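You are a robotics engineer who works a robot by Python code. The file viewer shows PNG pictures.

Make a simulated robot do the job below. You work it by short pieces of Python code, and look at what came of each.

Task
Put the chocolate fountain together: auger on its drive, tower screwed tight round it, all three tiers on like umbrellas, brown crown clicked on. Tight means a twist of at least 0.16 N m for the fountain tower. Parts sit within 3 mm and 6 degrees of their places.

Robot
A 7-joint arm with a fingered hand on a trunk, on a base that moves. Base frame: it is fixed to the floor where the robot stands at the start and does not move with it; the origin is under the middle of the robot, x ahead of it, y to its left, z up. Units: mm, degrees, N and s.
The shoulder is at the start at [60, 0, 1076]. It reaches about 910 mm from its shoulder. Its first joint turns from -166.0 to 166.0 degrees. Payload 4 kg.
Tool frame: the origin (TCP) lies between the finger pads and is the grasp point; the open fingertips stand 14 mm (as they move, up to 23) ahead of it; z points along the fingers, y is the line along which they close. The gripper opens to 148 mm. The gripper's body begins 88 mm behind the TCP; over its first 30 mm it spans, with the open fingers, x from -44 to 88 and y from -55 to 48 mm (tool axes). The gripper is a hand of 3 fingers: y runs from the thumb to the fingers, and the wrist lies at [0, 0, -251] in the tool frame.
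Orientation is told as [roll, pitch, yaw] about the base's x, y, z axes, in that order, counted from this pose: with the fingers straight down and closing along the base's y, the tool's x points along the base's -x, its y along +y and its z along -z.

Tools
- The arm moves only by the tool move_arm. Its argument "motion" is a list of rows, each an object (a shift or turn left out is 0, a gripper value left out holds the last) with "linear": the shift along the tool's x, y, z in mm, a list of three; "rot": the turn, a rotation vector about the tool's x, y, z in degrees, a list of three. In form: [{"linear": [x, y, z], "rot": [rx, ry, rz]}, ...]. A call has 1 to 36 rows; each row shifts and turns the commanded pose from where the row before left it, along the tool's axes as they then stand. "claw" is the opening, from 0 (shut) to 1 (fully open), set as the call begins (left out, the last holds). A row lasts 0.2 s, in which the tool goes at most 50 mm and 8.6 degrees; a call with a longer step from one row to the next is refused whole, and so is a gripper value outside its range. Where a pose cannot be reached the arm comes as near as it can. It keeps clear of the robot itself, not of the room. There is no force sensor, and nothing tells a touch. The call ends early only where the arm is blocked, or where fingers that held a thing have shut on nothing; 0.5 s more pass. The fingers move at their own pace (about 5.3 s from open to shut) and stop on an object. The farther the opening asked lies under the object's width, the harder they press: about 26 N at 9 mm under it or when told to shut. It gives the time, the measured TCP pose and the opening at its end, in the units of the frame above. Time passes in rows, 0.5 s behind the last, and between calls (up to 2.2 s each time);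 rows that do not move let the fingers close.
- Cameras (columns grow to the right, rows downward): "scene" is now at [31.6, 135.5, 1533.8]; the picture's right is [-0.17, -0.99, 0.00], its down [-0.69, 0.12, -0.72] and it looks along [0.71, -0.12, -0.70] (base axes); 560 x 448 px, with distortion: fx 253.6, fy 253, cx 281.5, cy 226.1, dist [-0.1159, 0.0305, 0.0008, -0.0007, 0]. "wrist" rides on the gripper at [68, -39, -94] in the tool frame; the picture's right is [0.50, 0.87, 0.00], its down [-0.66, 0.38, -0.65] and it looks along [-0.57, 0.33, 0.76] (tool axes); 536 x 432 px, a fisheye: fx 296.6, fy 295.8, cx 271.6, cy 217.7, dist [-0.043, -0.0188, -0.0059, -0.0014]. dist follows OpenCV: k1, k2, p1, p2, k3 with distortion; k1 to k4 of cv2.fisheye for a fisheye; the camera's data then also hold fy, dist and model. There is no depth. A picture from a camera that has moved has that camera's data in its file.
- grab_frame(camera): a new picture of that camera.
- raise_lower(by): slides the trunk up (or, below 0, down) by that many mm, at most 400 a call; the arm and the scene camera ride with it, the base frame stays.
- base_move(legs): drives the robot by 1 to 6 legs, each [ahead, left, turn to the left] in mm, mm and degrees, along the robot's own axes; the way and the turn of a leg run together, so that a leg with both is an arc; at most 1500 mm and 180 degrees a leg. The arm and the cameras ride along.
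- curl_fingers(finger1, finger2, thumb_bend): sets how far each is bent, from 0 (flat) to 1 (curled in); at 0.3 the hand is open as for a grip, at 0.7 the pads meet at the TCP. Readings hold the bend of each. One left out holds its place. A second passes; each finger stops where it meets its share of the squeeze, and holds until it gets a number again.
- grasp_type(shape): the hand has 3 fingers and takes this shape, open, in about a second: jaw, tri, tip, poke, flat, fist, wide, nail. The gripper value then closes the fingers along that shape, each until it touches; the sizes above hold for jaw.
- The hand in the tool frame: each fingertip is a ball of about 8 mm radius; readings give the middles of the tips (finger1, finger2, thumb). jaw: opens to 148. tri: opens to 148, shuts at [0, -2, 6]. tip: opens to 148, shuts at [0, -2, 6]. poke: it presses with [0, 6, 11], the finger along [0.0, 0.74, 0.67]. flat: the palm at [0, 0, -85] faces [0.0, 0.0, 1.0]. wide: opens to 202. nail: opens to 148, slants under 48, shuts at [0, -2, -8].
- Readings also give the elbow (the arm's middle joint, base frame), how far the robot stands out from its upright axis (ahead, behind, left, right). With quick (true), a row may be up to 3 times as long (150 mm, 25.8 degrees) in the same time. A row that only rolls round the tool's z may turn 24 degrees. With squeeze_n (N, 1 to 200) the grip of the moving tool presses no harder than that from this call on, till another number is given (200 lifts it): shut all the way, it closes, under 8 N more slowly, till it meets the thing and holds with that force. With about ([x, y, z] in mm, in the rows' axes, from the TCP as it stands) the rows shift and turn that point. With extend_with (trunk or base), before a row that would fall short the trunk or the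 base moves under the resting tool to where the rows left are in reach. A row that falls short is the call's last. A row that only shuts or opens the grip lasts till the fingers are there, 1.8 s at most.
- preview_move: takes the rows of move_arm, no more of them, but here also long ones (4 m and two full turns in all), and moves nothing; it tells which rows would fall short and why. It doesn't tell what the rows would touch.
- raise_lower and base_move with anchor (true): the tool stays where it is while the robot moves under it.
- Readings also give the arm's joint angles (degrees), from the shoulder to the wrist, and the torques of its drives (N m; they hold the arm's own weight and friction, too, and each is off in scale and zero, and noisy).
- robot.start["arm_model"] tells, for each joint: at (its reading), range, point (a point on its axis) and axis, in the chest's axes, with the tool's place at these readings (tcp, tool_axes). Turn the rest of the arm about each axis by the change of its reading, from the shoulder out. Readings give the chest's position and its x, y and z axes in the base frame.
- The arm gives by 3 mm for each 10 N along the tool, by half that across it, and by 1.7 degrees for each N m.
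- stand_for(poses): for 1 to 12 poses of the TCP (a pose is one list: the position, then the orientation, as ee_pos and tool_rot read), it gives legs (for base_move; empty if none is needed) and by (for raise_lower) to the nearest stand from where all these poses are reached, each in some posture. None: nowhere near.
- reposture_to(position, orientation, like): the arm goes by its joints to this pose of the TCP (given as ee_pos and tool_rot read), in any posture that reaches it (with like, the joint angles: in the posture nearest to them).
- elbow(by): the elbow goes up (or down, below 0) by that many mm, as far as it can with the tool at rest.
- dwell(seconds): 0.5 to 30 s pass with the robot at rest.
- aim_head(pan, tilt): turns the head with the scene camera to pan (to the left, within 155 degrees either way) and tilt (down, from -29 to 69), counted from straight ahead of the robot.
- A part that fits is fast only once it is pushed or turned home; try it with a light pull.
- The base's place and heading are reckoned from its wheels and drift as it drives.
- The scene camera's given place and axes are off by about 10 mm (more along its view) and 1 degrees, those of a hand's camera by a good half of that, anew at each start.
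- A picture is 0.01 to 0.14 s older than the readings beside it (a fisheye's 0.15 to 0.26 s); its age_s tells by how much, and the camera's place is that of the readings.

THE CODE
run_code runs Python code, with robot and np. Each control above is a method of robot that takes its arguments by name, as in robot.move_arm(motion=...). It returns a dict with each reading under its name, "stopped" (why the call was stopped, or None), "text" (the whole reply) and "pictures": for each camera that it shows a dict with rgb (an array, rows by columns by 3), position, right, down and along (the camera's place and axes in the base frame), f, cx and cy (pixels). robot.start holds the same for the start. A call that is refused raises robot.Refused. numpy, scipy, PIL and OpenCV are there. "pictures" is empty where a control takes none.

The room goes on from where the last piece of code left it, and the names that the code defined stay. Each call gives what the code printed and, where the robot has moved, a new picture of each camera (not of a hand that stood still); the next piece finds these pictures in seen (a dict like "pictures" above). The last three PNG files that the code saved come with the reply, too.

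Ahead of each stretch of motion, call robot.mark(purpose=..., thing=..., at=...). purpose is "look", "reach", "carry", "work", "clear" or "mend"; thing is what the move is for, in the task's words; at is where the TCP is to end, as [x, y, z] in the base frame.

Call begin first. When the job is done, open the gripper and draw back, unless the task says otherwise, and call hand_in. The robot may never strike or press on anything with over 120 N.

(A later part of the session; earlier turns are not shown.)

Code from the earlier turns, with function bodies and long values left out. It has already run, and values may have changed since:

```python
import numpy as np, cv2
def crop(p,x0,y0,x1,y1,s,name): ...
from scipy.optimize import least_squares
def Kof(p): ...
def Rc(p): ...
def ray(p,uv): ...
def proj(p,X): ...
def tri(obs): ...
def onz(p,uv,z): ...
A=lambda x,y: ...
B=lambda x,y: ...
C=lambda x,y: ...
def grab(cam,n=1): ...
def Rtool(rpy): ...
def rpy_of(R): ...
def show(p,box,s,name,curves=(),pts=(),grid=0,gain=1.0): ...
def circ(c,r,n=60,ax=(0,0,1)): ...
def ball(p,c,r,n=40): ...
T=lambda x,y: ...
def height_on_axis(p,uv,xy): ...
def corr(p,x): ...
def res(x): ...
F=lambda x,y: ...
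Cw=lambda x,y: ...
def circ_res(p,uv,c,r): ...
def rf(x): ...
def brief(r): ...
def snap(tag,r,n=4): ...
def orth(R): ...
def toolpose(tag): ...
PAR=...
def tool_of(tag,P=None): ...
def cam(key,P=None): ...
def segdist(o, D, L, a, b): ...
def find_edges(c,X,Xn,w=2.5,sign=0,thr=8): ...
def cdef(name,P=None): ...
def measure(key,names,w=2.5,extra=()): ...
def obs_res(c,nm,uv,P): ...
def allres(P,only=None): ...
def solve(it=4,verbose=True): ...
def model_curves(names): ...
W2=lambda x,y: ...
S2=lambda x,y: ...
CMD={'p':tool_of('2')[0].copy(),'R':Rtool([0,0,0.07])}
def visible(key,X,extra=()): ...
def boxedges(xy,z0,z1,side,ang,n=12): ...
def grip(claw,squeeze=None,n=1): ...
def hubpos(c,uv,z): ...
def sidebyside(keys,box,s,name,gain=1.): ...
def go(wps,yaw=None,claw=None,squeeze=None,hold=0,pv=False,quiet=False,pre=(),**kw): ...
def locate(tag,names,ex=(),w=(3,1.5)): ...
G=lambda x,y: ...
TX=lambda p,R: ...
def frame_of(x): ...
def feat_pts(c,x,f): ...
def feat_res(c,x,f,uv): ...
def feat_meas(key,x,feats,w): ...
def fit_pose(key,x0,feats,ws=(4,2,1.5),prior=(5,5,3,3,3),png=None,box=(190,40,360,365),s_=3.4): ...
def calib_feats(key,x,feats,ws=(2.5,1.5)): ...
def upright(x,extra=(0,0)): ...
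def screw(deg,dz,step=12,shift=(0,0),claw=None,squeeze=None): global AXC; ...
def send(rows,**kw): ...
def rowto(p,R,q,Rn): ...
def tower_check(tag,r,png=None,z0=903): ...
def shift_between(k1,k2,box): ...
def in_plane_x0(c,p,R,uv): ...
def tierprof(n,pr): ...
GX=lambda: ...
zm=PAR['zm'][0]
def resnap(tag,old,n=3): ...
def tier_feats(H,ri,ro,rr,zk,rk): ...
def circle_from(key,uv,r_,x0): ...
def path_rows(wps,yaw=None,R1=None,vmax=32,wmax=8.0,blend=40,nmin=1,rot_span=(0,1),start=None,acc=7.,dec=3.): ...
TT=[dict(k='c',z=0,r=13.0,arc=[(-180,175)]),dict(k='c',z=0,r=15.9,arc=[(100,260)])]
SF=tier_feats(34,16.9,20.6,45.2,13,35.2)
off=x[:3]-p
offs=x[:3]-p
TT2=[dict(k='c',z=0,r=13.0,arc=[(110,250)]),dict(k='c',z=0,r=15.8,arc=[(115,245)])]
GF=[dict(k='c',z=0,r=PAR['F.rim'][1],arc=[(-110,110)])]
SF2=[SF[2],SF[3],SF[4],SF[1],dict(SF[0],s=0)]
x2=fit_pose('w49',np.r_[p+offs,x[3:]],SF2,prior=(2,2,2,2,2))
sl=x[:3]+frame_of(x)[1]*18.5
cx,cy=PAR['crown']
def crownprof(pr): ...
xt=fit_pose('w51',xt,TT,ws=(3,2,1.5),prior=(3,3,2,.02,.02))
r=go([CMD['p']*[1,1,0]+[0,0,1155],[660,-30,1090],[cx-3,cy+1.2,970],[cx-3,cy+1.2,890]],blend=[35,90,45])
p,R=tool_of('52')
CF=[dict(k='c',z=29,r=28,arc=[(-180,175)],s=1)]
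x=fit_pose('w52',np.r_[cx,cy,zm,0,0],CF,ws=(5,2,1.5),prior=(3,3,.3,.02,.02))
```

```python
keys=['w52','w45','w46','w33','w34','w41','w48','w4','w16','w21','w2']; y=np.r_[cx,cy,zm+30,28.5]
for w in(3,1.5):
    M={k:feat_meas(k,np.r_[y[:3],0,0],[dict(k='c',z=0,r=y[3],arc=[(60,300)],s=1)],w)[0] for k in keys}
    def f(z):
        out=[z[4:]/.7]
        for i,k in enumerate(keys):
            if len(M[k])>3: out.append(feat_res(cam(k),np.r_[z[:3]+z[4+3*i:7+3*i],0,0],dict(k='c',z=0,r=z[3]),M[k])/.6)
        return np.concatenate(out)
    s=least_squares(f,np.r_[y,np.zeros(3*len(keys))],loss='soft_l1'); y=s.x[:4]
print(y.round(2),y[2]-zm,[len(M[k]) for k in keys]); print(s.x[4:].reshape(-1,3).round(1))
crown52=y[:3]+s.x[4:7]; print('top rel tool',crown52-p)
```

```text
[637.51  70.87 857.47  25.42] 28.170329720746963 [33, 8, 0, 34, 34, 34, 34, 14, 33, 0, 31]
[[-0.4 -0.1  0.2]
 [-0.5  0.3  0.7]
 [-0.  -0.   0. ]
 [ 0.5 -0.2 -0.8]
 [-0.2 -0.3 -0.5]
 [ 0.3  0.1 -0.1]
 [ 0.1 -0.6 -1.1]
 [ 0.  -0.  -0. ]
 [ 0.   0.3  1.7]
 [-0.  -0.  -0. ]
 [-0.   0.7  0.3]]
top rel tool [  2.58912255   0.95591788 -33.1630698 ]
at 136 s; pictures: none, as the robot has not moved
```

```python
r=go([CMD['p']+[1.9,1.0,-8],CMD['p']+[1.9,1.0,-45.5]],vmax=9,acc=4,dec=2,blend=4); snap('53',r,3); p,R=tool_of('53')
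CF=[dict(k='c',z=29,r=25.3,arc=[(-180,175)],s=1),dict(k='c',z=29,r=28.5,arc=[(50,310)],s=1),dict(k='c',z=15.3,r=17.3,arc=[(70,290)],s=-1),dict(k='c',z=0,r=20,arc=[(-35,35)],s=1)]
x=fit_pose('w53',np.r_[637,70.8,zm,0,0],CF,ws=(3,2,1.5),prior=(3,3,.5,.02,.02),png='a.png',box=(150,90,400,280),s_=4.5); print(p,x[:3]-p)
```

```text
rows 8 cmd [635.   72.9 844.5] [  0.   0. 160.] err [ 1.9 -1.9  0.8] rot [0.0, -0.1, 159.9] w 78.0 stopped None
{'stopped': None, 'time': 137.4, 'ee_pos': [636.9, 71.0, 845.3], 'tool_rot': [0.0, -0.1, 159.9], 'gripper_width': 78.0, 'bend': [0.49, 0.49, 0.49], 'fingertips': [[40.1, 22.9, 6.4], [-41.9, 24.0, 5.9], [0.1, -47.1, 5.7]], 'joint angles': [-55.0, 68.9, -64.4, 116.4, 80.4, 58.6, 56.3], 'joint torques': [0.26, -13.37, -6.94, -1.65, 0.09, -0.01, -0.04], 'elbow': [446.7, 277.6, 1259.6], 'chest position': [173.1, 32.7, 1153.8], 'robot x, y, heading': [169.7, 30.5, 0.2]}
w53 pose [638.18  70.15 828.66  -0.    -0.  ] sd [0.09 0.04 0.1  0.02 0.02] [(41, -0.1), (35, 0.2), (23, -0.3), (10, -0.26)]
[637.56278004  71.18475459 845.65871072] [  0.6154747   -1.03731048 -16.99849302]
at 137 s; pictures: scene, wrist, a.png
```

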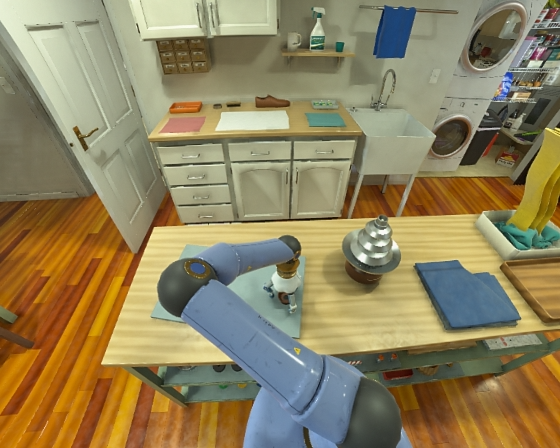

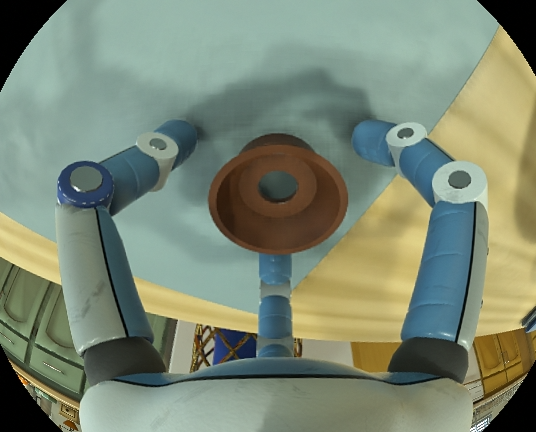

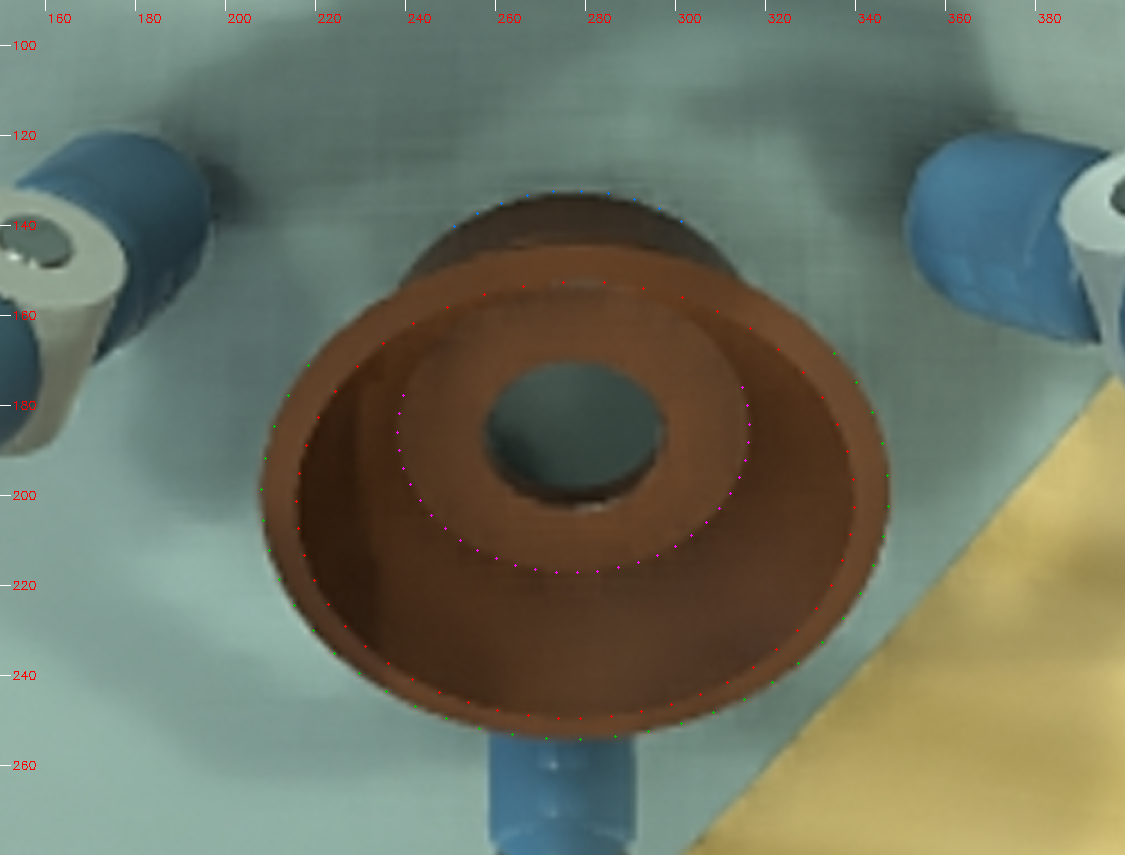

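```python
calib_feats('w53',x,CF)
r=go([CMD['p']+[.5,-.8,-1.6]],claw=0,squeeze=24,hold=8); snap('54',r,2); p,R=tool_of('54')
_v2=visible
def fit_crown(key,x0,**kw):
    global visible
    visible=lambda k,X,extra=():np.ones(len(X),bool)
    try: return fit_pose(key,x0,[CF[0],dict(CF[1],arc=[(80,165),(195,280)],s=0),CF[2],dict(CF[3],arc=[(-25,25)],s=0)],**kw)
    finally: visible=_v2
x=fit_crown('w54',np.r_[p+[0,0,-15],0,0],ws=(4,2,1.5),prior=(3,3,2,2,2),png='a.png',box=(150,90,400,280),s_=4.5); print(p,x[:3]-p); offc=x[:3]-p
```

```text
[(29, 25.28), (29, 28.61), (15.3, 17.13), (0, 19.86)]
rows 9 cmd [635.5  72.1 842.9] [  0.   0. 160.] err [ 1.1 -2.   0.9] rot [0.0, -0.2, 160.0] w 35.7 stopped None
{'stopped': None, 'time': 139.7, 'ee_pos': [636.6, 70.1, 843.8], 'tool_rot': [0.0, -0.2, 160.0], 'gripper_width': 35.7, 'bend': [0.6, 0.6, 0.62], 'fingertips': [[22.5, 13.2, 5.2], [-24.0, 13.8, 5.4], [0.8, -21.6, 4.6]], 'joint angles': [-54.6, 69.1, -64.2, 116.3, 80.5, 58.5, 56.0], 'joint torques': [0.22, -12.89, -6.95, -2.07, 0.12, -0.06, 0.02], 'elbow': [443.5, 274.4, 1260.8], 'chest position': [173.0, 32.8, 1153.7], 'robot x, y, heading': [169.7, 30.5, 0.2]}
w54 pose [633.62  67.98 827.1    6.03   5.21] sd [0.34 0.2  0.34 0.42 0.62] [(17, 0.29), (16, -0.08), (13, -0.37), (6, -0.34)]
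[637.25319101  70.9445229  843.50970061] [ -3.63137123  -2.96106596 -16.40544198]
at 140 s; pictures: scene, wrist, a.png
```

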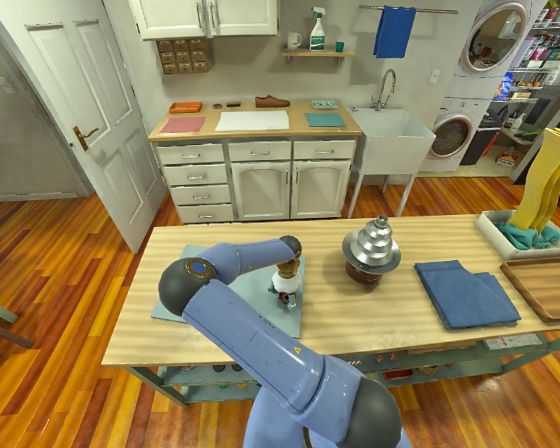

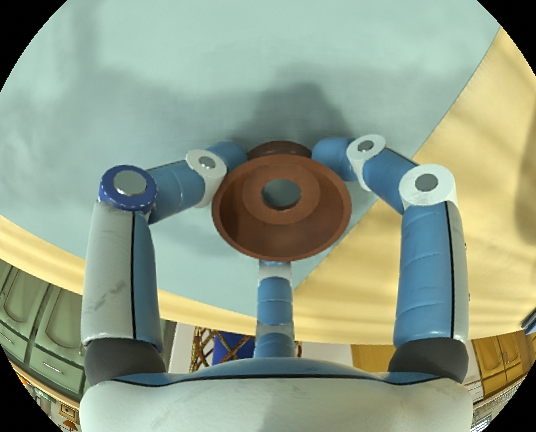

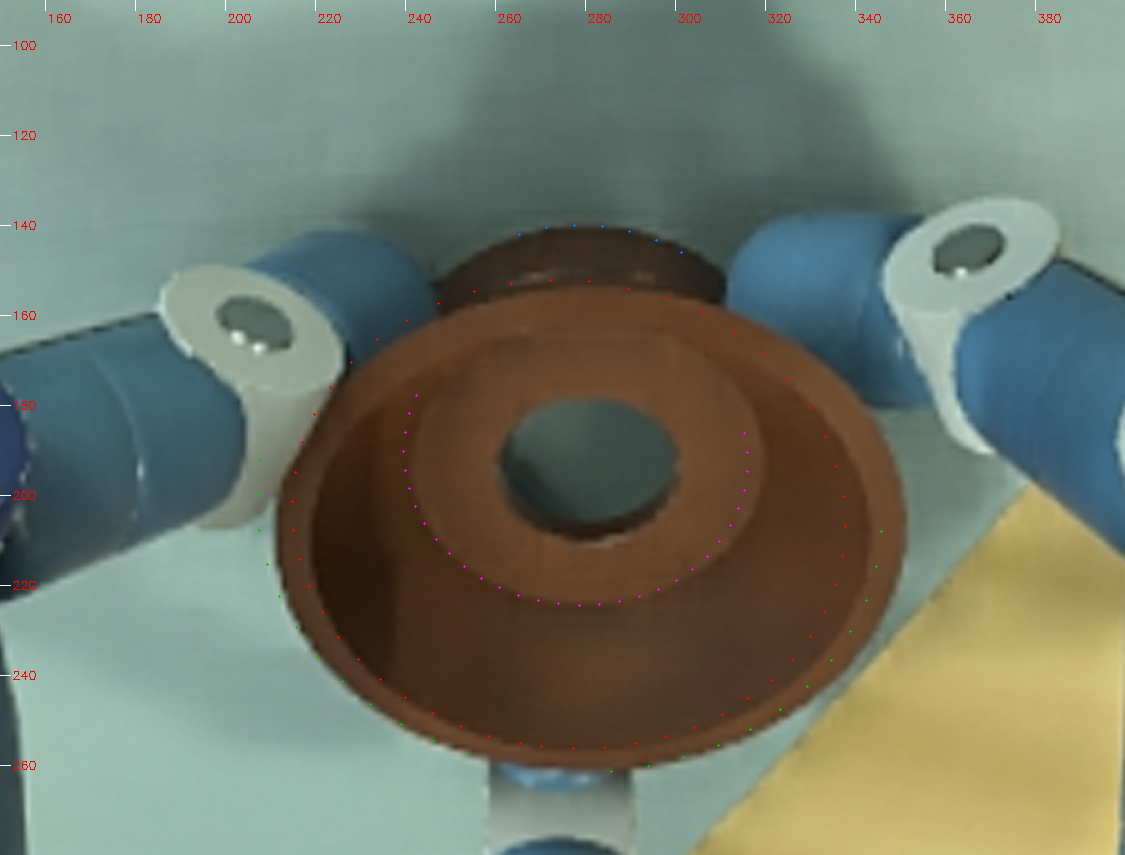

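```python
x53=fit_pose('w53',np.r_[638.18,70.15,828.66,0,0],CF,ws=(1.5,),prior=(3,3,.5,.02,.02))
CH=[dict(k='c',z=15.3,r=8.8,arc=[(-80,80)]),dict(k='c',z=12.3,r=8.8,arc=[(115,245)]),dict(k='c',z=29,r=28.6,arc=[(-35,35)])]; calib_feats('w53',x53,CH)
def fit_crown(key,x0,**kw):
    global visible
    visible=lambda k,X,extra=():np.ones(len(X),bool)
    try: return fit_pose(key,x0,[dict(CF[0],arc=[(40,320)]),dict(CF[1],arc=[(80,165),(195,280)],s=0),CF[2],dict(CF[3],arc=[(-25,25)],s=0),CH[0],CH[2]],**kw)
    finally: visible=_v2
Q=lambda a_,b_:(150+a_/4.5,90+b_/4.5)
t0=circle_from('w54',[Q(275,540),Q(907,525),Q(590,286),Q(590,769)],28.6,[636,68,858])
x=fit_crown('w54',np.r_[t0-[0,0,29],0,0],ws=(2.5,2,1.5),prior=(3,3,2,3,3),png='a.png',box=(150,90,400,280),s_=4.5); print(p,x[:3]-p); offc=x[:3]-p
```

```text
w53 pose [638.18  70.13 828.63  -0.     0.  ] sd [0.08 0.04 0.09 0.02 0.02] [(41, 0.01), (35, 0.02), (24, -0.03), (10, -0.02)]
[(15.3, 9.08), (12.3, 10.26), (29, 28.67)]
w54 pose [635.86  68.08 829.05  -0.16   0.04] sd [0.14 0.07 0.13 0.16 0.19] [(36, 0.0), (24, -0.01), (31, 0.01), (7, -0.32), (22, -0.0), (10, -0.1)]
[637.25319101  70.9445229  843.50970061] [ -1.39696245  -2.86566166 -14.45916984]
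at 140 s; pictures: a.png
```

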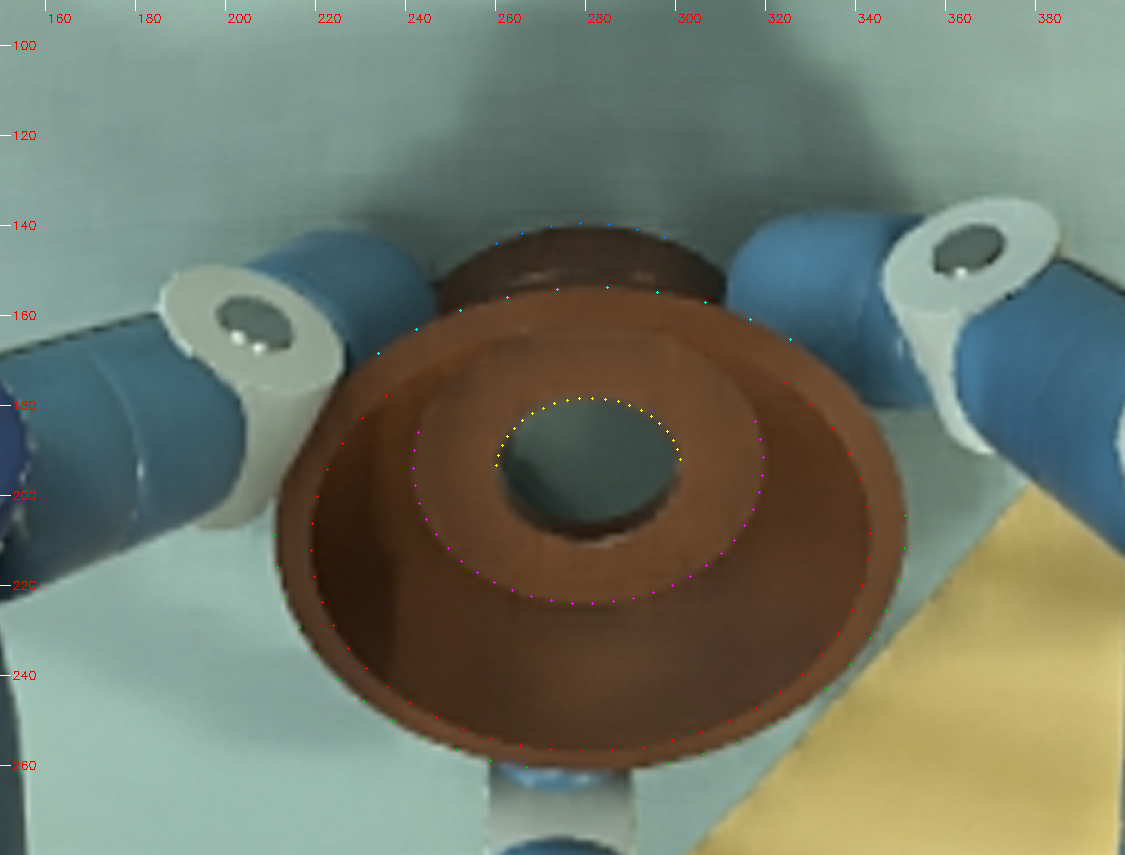

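```python
robot.mark(purpose='carry',thing='brown crown',at=[720.5,-248.3,1092])
r=go([CMD['p']+[0,0,90],[670,-100,1152],[718.6,-246.9,1152],[718.6,-246.9,1125]],blend=[45,90,25]); snap('55',r,3); p,R=tool_of('55')
x=fit_crown('w55',np.r_[p+offc,0,0],ws=(3,2,1.5),prior=(3,3,2,3,3),png='a.png',box=(150,60,400,280),s_=4.5); print(p,x[:3]-p); offc=x[:3]-p; xc55=x
show(cam('w55'),(220,95,335,175),10,'b.png',[circ([719.3,-251.2,1089],16.3),circ([719.3,-251.2,1089],13),circ([719.3,-251.2,1070],20.8),circ([719.3,-251.2,1070],17)],grid=10,gain=1.3)
```

```text
rows 24 cmd [ 718.6 -246.9 1125. ] [  0.   0. 160.] err [ 1.6 -1.1  1.3] rot [0.0, -0.2, 160.0] w 35.4 stopped None
{'stopped': None, 'time': 144.8, 'ee_pos': [720.2, -248.0, 1126.3], 'tool_rot': [0.0, -0.2, 160.0], 'gripper_width': 35.4, 'bend': [0.6, 0.6, 0.62], 'fingertips': [[23.1, 14.2, 5.0], [-24.0, 13.8, 5.4], [0.8, -21.6, 4.6]], 'joint angles': [-1.2, 56.3, -74.5, 61.4, 53.5, 94.1, 53.3], 'joint torques': [-0.23, -16.61, -6.26, -3.84, 0.0, -0.04, 0.01], 'elbow': [517.5, 4.3, 1331.6], 'chest position': [173.3, 32.0, 1153.5], 'robot x, y, heading': [169.7, 30.5, 0.2]}
w55 pose [ 719.14 -251.65 1112.64   -0.55   -0.7 ] sd [0.15 0.08 0.13 0.18 0.19] [(37, 0.02), (24, -0.08), (25, 0.11), (6, -0.38), (22, 0.11), (7, -0.19)]
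[ 720.41603893 -247.98836335 1125.97202156] [ -1.27335374  -3.66163531 -13.33128721]
at 145 s; pictures: scene, wrist, a.png, b.png
```

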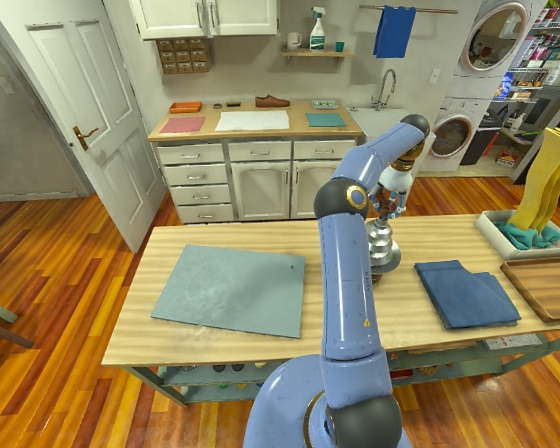

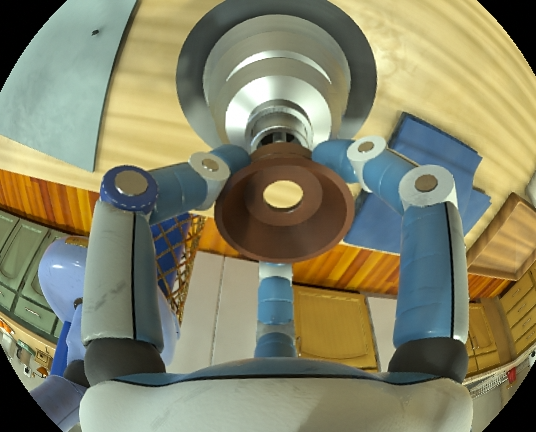

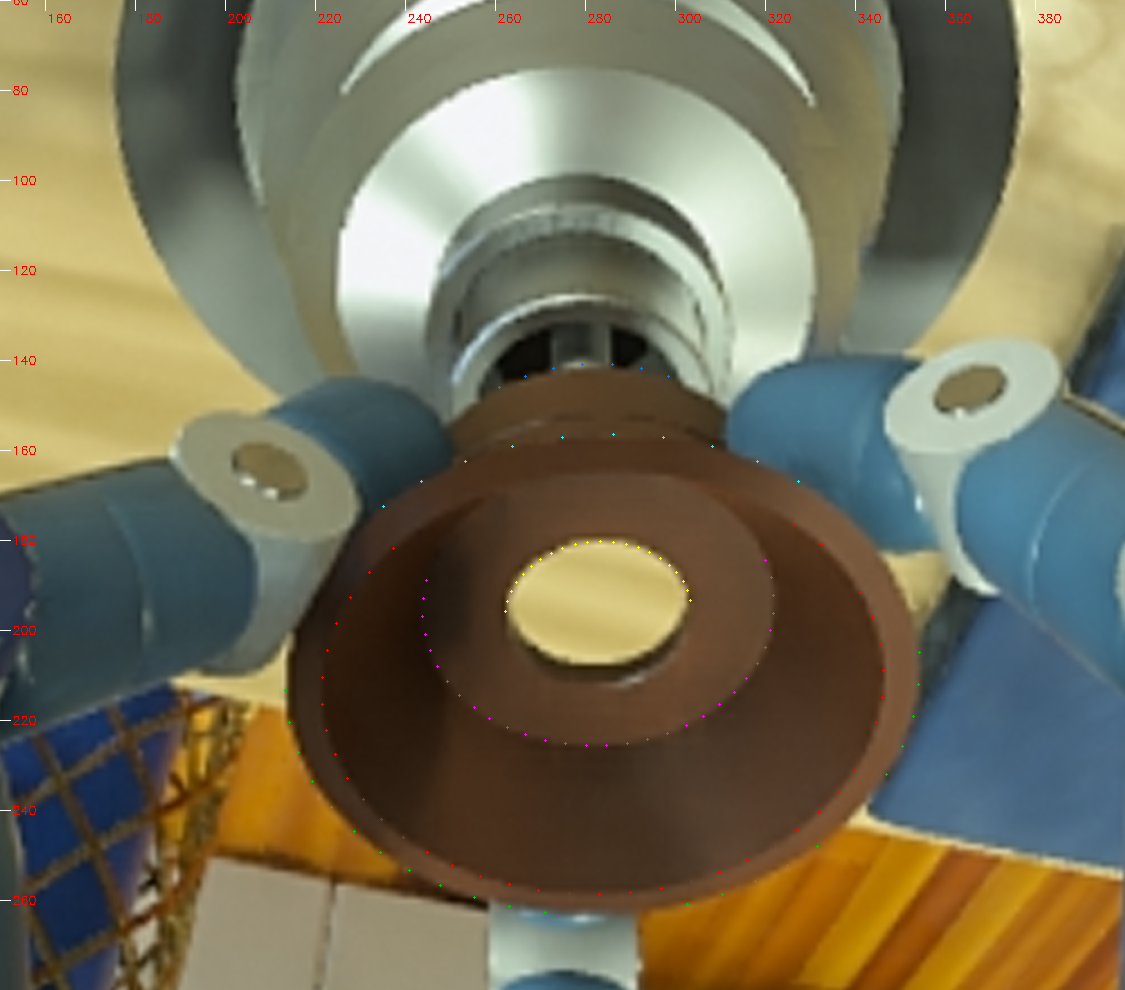

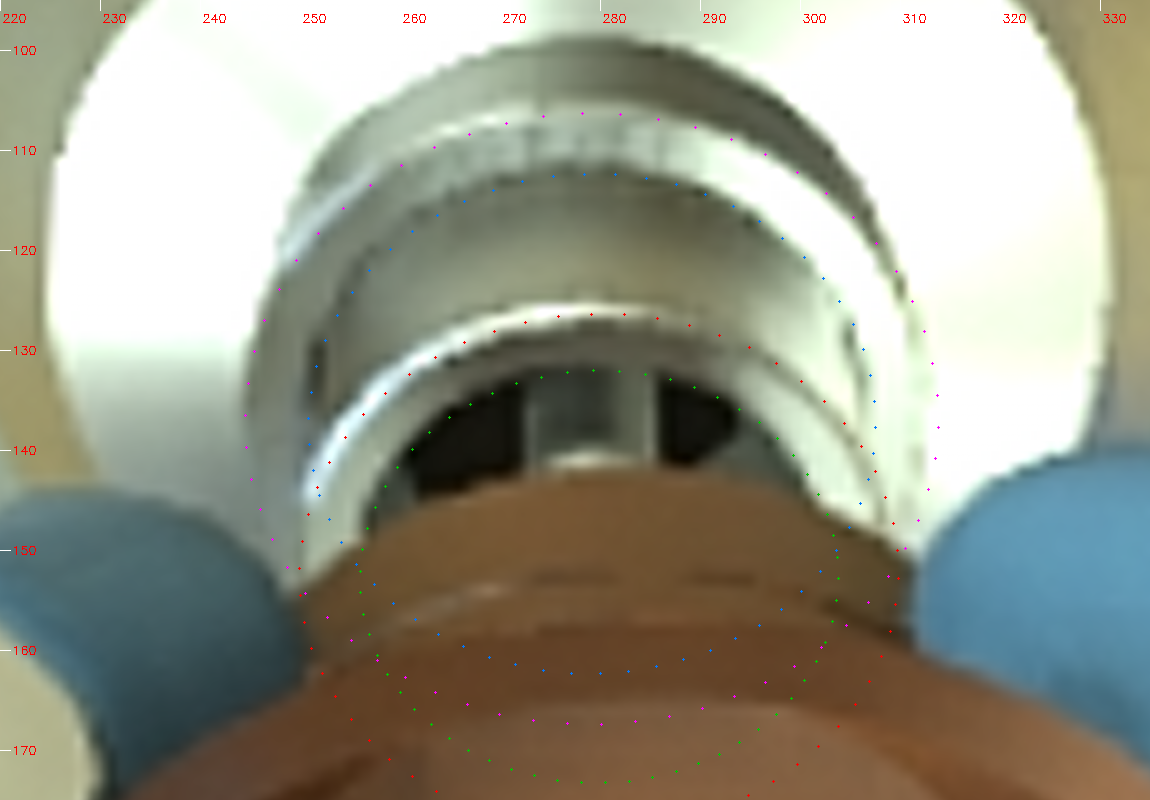

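```python
SFa=[dict(SF[2],arc=[(-95,95)]),dict(SF[4],arc=[(-50,50)])]
xs55=fit_pose('w55',np.r_[719.5,-251,1036,0,0],SFa+[dict(SF[1],arc=[(-100,-75),(75,100)])],prior=(3,3,.3,.02,.02))
def crown_check(tag,r,png='a.png'):
    global offc
    snap(tag,r,3); p,R=tool_of(tag)
    x=fit_crown('w'+tag,np.r_[p+offc,0,0],ws=(3,2,1.5),prior=(3,3,2,3,3),png=png,box=(150,60,400,280),s_=4.5); offc=x[:3]-p
    print('tool',p.round(2),'crown-tool',offc.round(2),'crown bottom',x[2].round(2),'depth on tower',(1089-x[2]).round(1)); return x
r=go([CMD['p']+[.5,.75,-10],CMD['p']+[.5,.75,-30.6]],R1=upright(xc55)@CMD['R'],rot_span=(0,.4),vmax=6,acc=3,dec=1.2,blend=3); x=crown_check('56',r)
```

```text
w55 pose [ 719.86 -250.61 1037.31   -0.      0.  ] sd [0.18 0.1  0.66 0.02 0.02] [(27, 0.07), (14, 0.04), (3, -0.24)]
rows 8 cmd [ 719.1 -246.2 1094.4] [  0.8  -0.3 160. ] err [ 1.4 -2.4  0.6] rot [0.6, -0.4, 160.1] w 35.4 stopped None
{'stopped': None, 'time': 146.6, 'ee_pos': [720.5, -248.6, 1095.0], 'tool_rot': [0.6, -0.4, 160.1], 'gripper_width': 35.4, 'bend': [0.6, 0.6, 0.62], 'fingertips': [[23.1, 14.2, 5.0], [-24.0, 13.8, 5.4], [0.8, -21.6, 4.6]], 'joint angles': [-2.9, 58.8, -75.0, 65.2, 55.0, 90.9, 51.7], 'joint torques': [-0.15, -16.48, -6.38, -3.71, 0.02, 0.0, 0.01], 'elbow': [525.5, 13.5, 1321.4], 'chest position': [173.4, 31.9, 1154.0], 'robot x, y, heading': [169.7, 30.5, 0.2]}
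w56 pose [ 719.23 -251.47 1082.12    0.03   -0.23] sd [0.15 0.07 0.13 0.17 0.19] [(37, 0.08), (24, -0.08), (26, 0.11), (7, -0.43), (21, 0.07), (7, 0.05)]
tool [ 720.72 -247.66 1095.5 ] crown-tool [ -1.49  -3.81 -13.39] crown bottom 1082.12 depth on tower 6.9
at 147 s; pictures: scene, wrist, a.png
```

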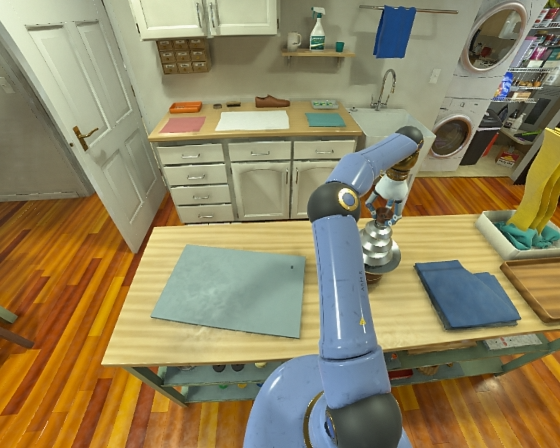

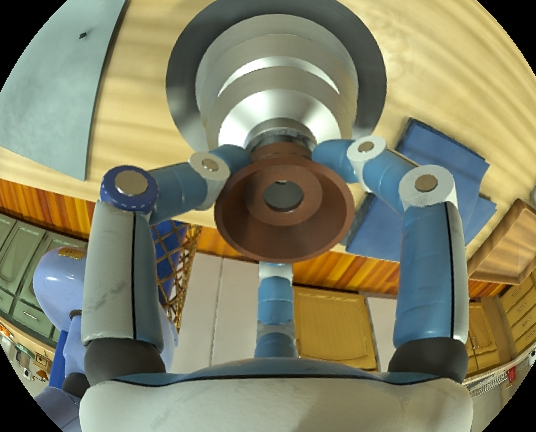

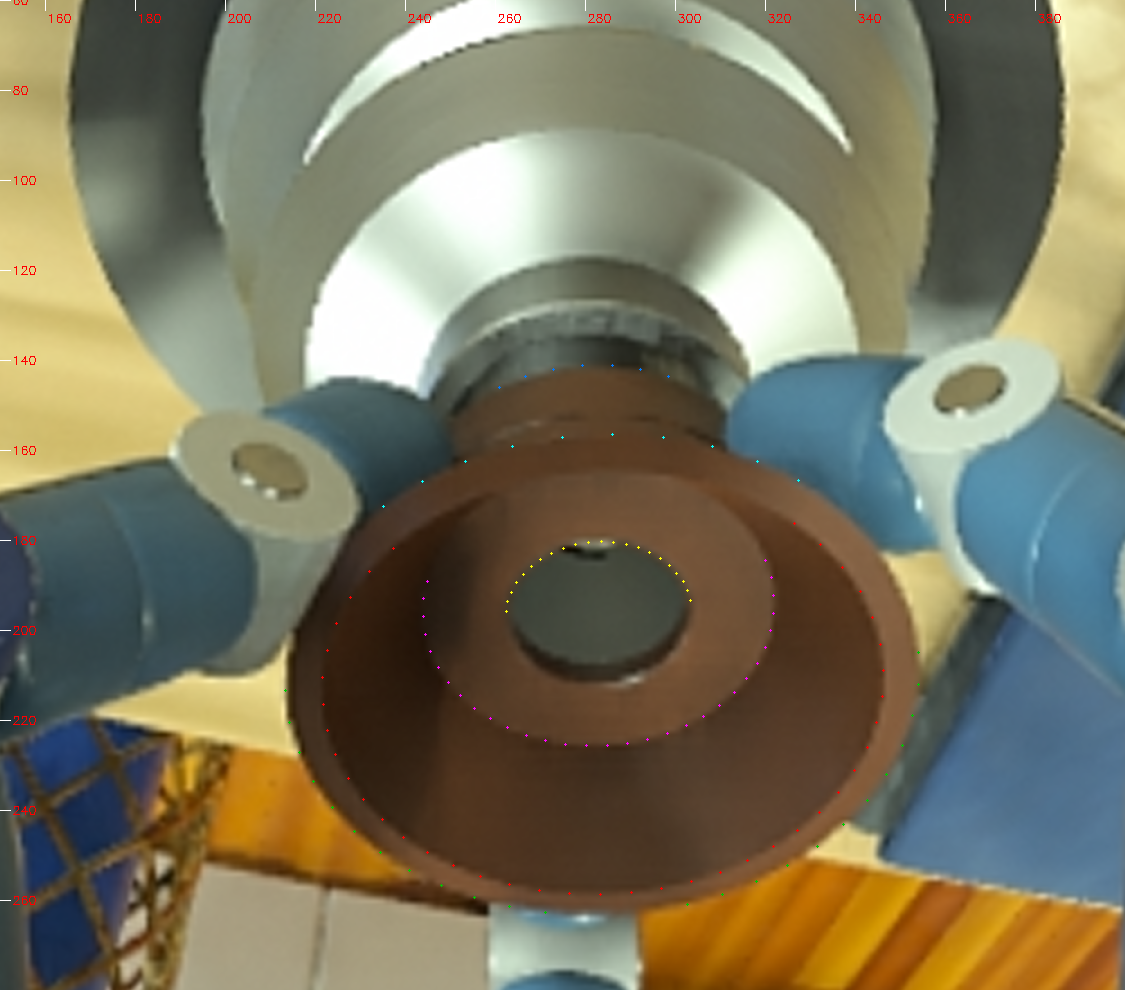

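```python
robot.mark(purpose='work',thing='brown crown',at=[720.6,-247.7,1089])
def small_z(tag):
    xs_=fit_pose('w'+tag,np.r_[719.7,-250.9,1037,0,0],[dict(SF[2],arc=[(-85,85)]),dict(SF[4],arc=[(-45,45)]),dict(SF[3],arc=[(-60,60)]),dict(k='c',z=-101.3,r=PAR['F.rim'][1],arc=[(-110,110)])],prior=(3,3,3,.02,.02)); return xs_
print('crown over small tier',(x[:3]-small_z('56')[:3]).round(2))
r=go([CMD['p']+[.1,.2,-9]],vmax=2,acc=2,dec=1); x=crown_check('57',r); print('crown over small tier',(x[:3]-small_z('57')[:3]).round(2))
```

```text
w56 pose [ 718.91 -251.46 1034.9     0.01    0.01] sd [0.12 0.1  0.41 0.02 0.02] [(21, 0.29), (12, 0.19), (14, -0.01), (21, -0.1)]
crown over small tier [ 0.32 -0.01 47.21]
rows 6 cmd [ 719.2 -246.  1085.4] [  0.8  -0.3 160. ] err [ 1.4 -2.1  5. ] rot [0.7, -0.2, 159.9] w 35.9 stopped None
{'stopped': None, 'time': 148.0, 'ee_pos': [720.6, -248.1, 1090.4], 'tool_rot': [0.7, -0.2, 159.9], 'gripper_width': 35.9, 'bend': [0.6, 0.6, 0.62], 'fingertips': [[23.1, 14.2, 5.0], [-24.0, 13.8, 5.4], [0.8, -21.6, 4.6]], 'joint angles': [-3.2, 58.9, -74.8, 66.0, 55.1, 90.0, 51.5], 'joint torques': [0.1, -11.95, -3.64, -1.21, -0.26, 0.09, -0.03], 'elbow': [526.8, 14.2, 1321.9], 'chest position': [172.5, 32.5, 1154.5], 'robot x, y, heading': [169.7, 30.5, 0.2]}
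w57 pose [ 719.24 -251.14 1078.15   -0.26    0.04] sd [0.15 0.08 0.13 0.18 0.19] [(37, 0.04), (22, -0.1), (25, 0.02), (6, 0.04), (20, 0.01), (7, -0.07)]
tool [ 720.48 -247.32 1090.5 ] crown-tool [ -1.24  -3.82 -12.35] crown bottom 1078.15 depth on tower 10.9
w57 pose [ 719.04 -251.13 1036.08    0.01    0.01] sd [0.11 0.1  0.35 0.02 0.02] [(20, 0.05), (11, 0.3), (14, -0.1), (21, 0.01)]
crown over small tier [ 0.2  -0.01 42.07]
at 148 s; pictures: scene, wrist, a.png
```

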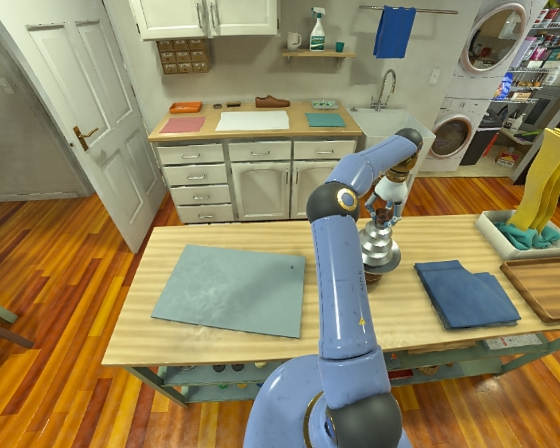

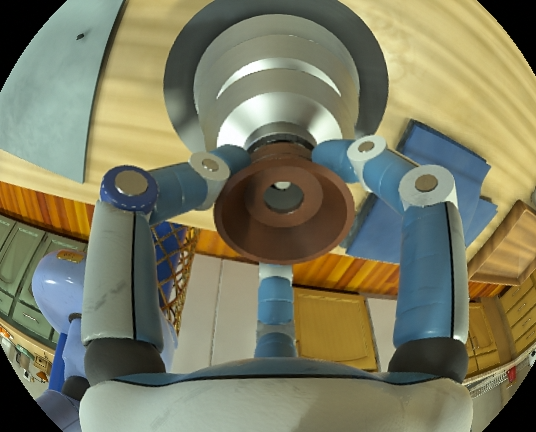

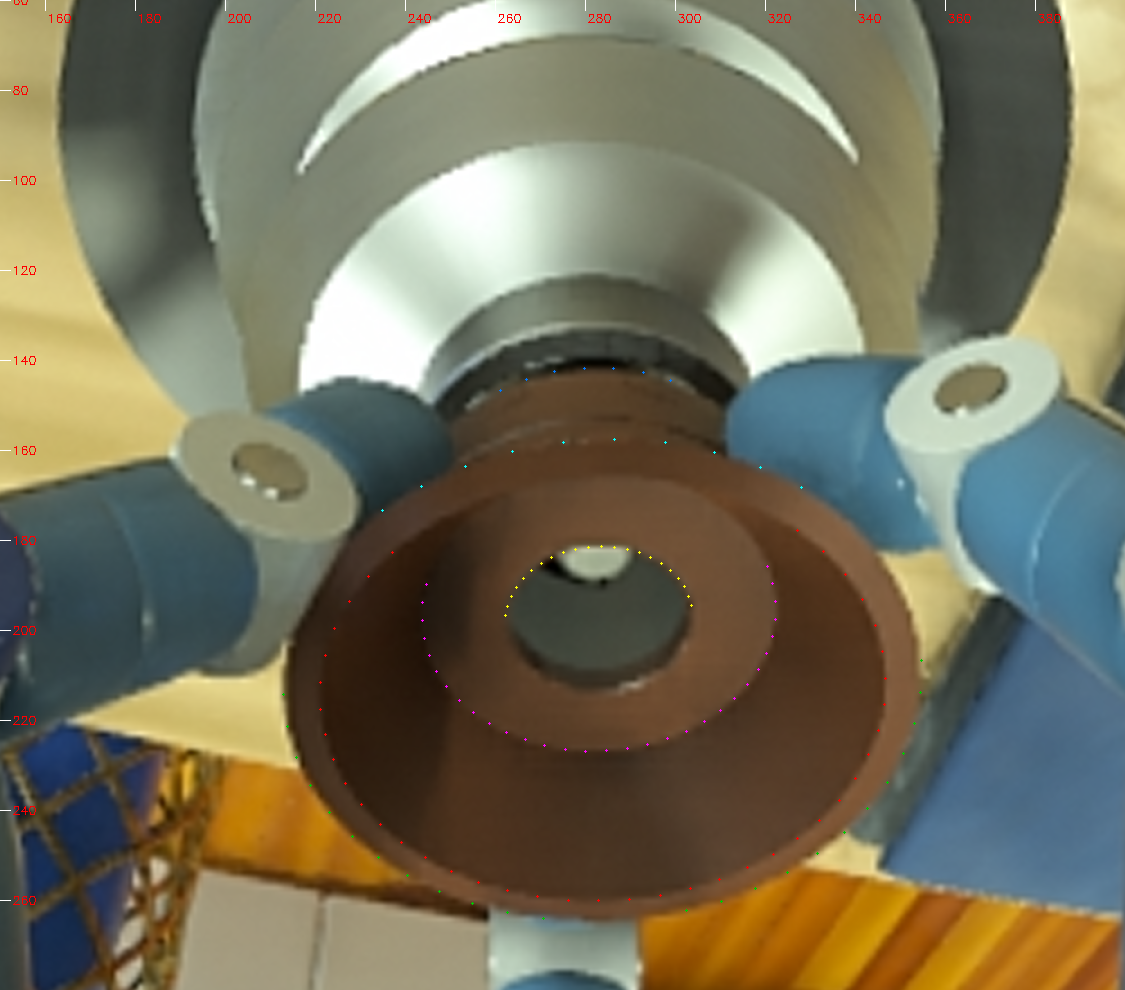

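```python
r=go([CMD['p']+[0,0,-4.5]],vmax=1.5,acc=1.5,dec=1.5); x=crown_check('58',r); print('crown over small tier',(x[:3]-small_z('58')[:3]).round(2))
sidebyside(['w56','w57','w58'],(245,110,320,220),5.6,'b.png',1.3)
```

```text
rows 4 cmd [ 719.2 -246.  1080.9] [  0.8  -0.3 160. ] err [ 0.4 -2.5  9.3] rot [0.6, -0.1, 160.0] w 36.9 stopped None
{'stopped': None, 'time': 149.3, 'ee_pos': [719.6, -248.5, 1090.2], 'tool_rot': [0.6, -0.1, 160.0], 'gripper_width': 36.9, 'bend': [0.6, 0.6, 0.62], 'fingertips': [[23.1, 14.2, 5.0], [-24.0, 13.8, 5.4], [0.8, -21.6, 4.6]], 'joint angles': [-3.4, 58.9, -74.7, 66.4, 55.1, 89.6, 51.4], 'joint torques': [0.59, -7.73, -1.79, 0.29, -0.44, 0.26, 0.01], 'elbow': [527.5, 15.3, 1321.2], 'chest position': [172.0, 32.8, 1154.5], 'robot x, y, heading': [169.7, 30.5, 0.2]}
w58 pose [ 719.45 -251.19 1078.88   -0.07   -0.11] sd [0.16 0.08 0.13 0.19 0.19] [(38, 0.01), (23, 0.0), (24, 0.08), (6, -0.56), (20, 0.02), (7, -0.11)]
tool [ 720.57 -247.39 1090.31] crown-tool [ -1.13  -3.8  -11.43] crown bottom 1078.88 depth on tower 10.1
w58 pose [ 719.34 -251.09 1036.79    0.01   -0.  ] sd [0.11 0.1  0.37 0.02 0.02] [(19, 0.02), (11, 0.2), (13, -0.11), (21, 0.11)]
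crown over small tier [ 0.11 -0.1  42.09]
at 149 s; pictures: scene, wrist, a.png, b.png
```

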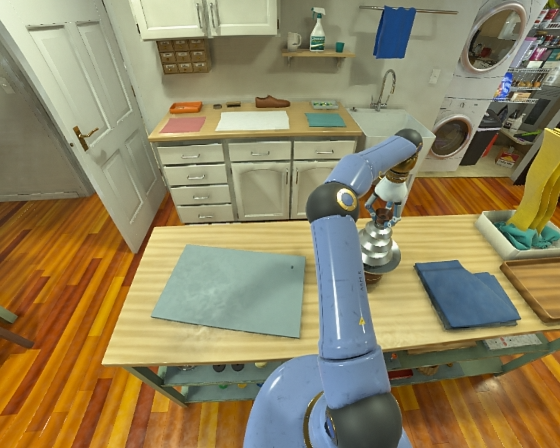

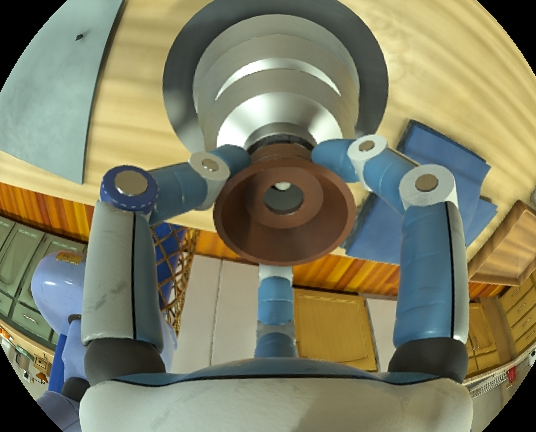

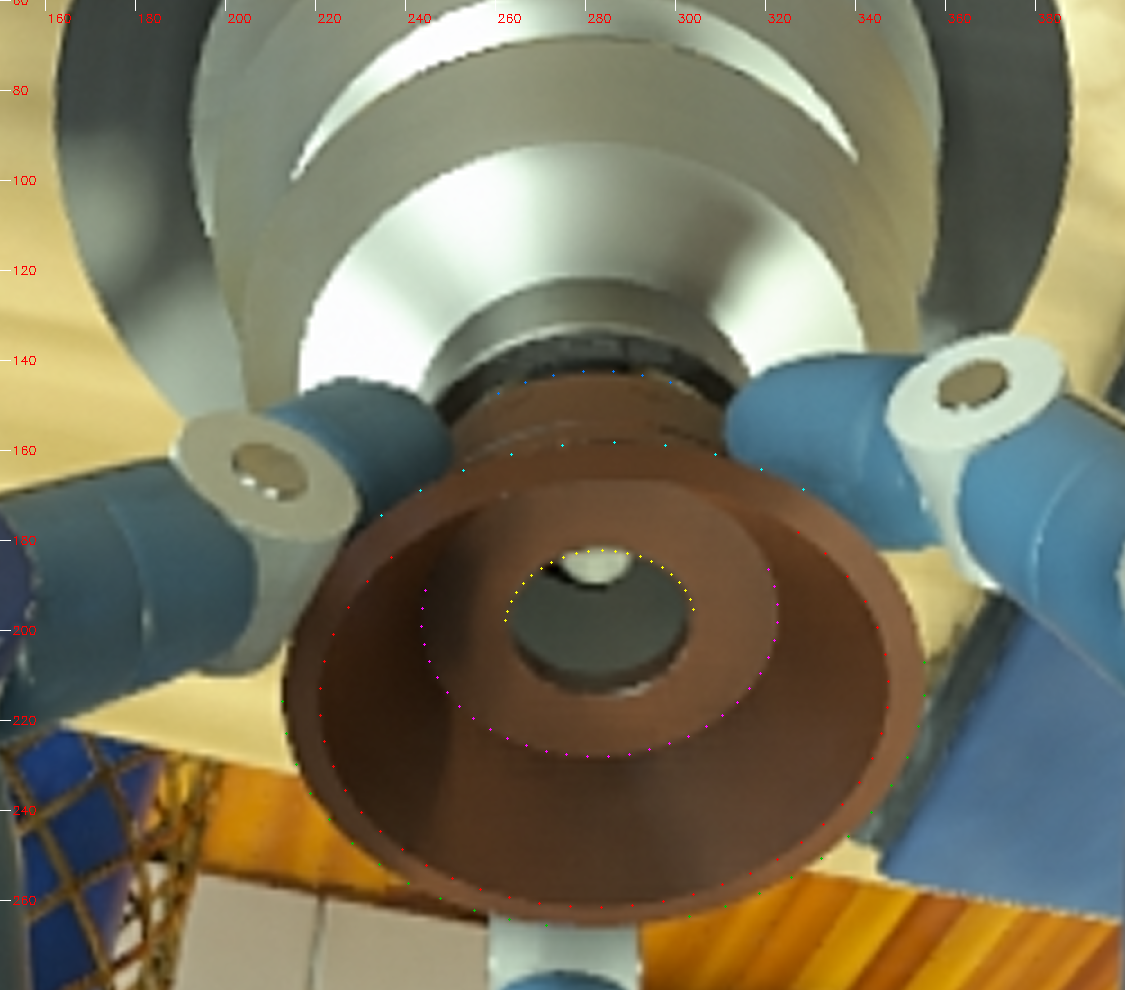

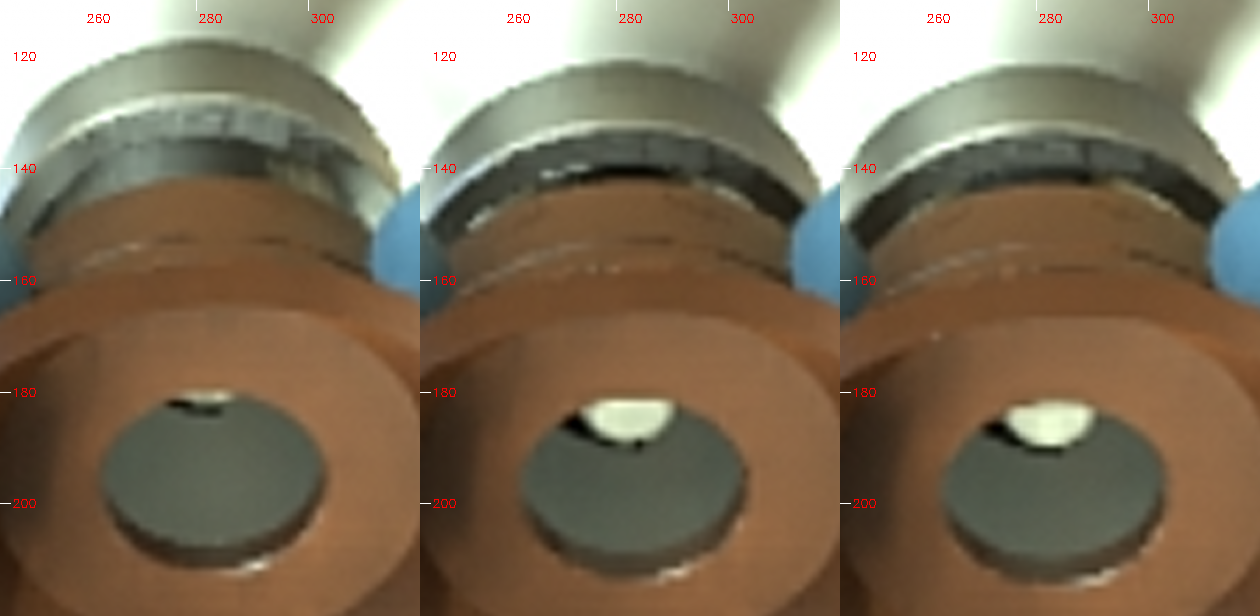

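```python
r=go([CMD['p']*[1,1,0]+[0,0,1093.2]],vmax=3,acc=3,dec=.8); x=crown_check('59',r); print('crown over small tier',(x[:3]-small_z('59')[:3]).round(2))
sidebyside(['w56','w58','w59'],(245,110,320,220),5.6,'b.png',1.3)
```

```text
rows 6 cmd [ 719.2 -246.  1093.2] [  0.8  -0.3 160. ] err [ 0.9 -3.3 -1.8] rot [0.6, -0.5, 160.1] w 37.4 stopped None
{'stopped': None, 'time': 150.6, 'ee_pos': [720.1, -249.3, 1091.4], 'tool_rot': [0.6, -0.5, 160.1], 'gripper_width': 37.4, 'bend': [0.61, 0.6, 0.62], 'fingertips': [[23.5, 12.8, 4.7], [-24.0, 13.8, 5.4], [0.2, -21.4, 4.1]], 'joint angles': [-3.0, 58.7, -74.5, 65.7, 54.6, 90.4, 51.7], 'joint torques': [-0.57, -20.18, -7.79, -5.3, 0.42, -0.27, 0.0], 'elbow': [528.4, 13.4, 1320.8], 'chest position': [174.2, 30.9, 1154.5], 'robot x, y, heading': [169.6, 30.5, 0.2]}
w59 pose [ 719.42 -252.22 1078.44   -0.38   -0.12] sd [0.16 0.08 0.14 0.18 0.19] [(36, 0.01), (24, -0.03), (24, 0.03), (6, -0.21), (21, 0.11), (7, -0.09)]
tool [ 720.6  -248.46 1091.33] crown-tool [ -1.17  -3.76 -12.89] crown bottom 1078.44 depth on tower 10.6
w59 pose [ 719.08 -252.1  1036.09    0.01    0.  ] sd [0.11 0.09 0.37 0.02 0.02] [(20, 0.01), (12, 0.24), (14, -0.09), (21, -0.08)]
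crown over small tier [ 0.34 -0.11 42.34]
at 151 s; pictures: scene, wrist, a.png, b.png
```

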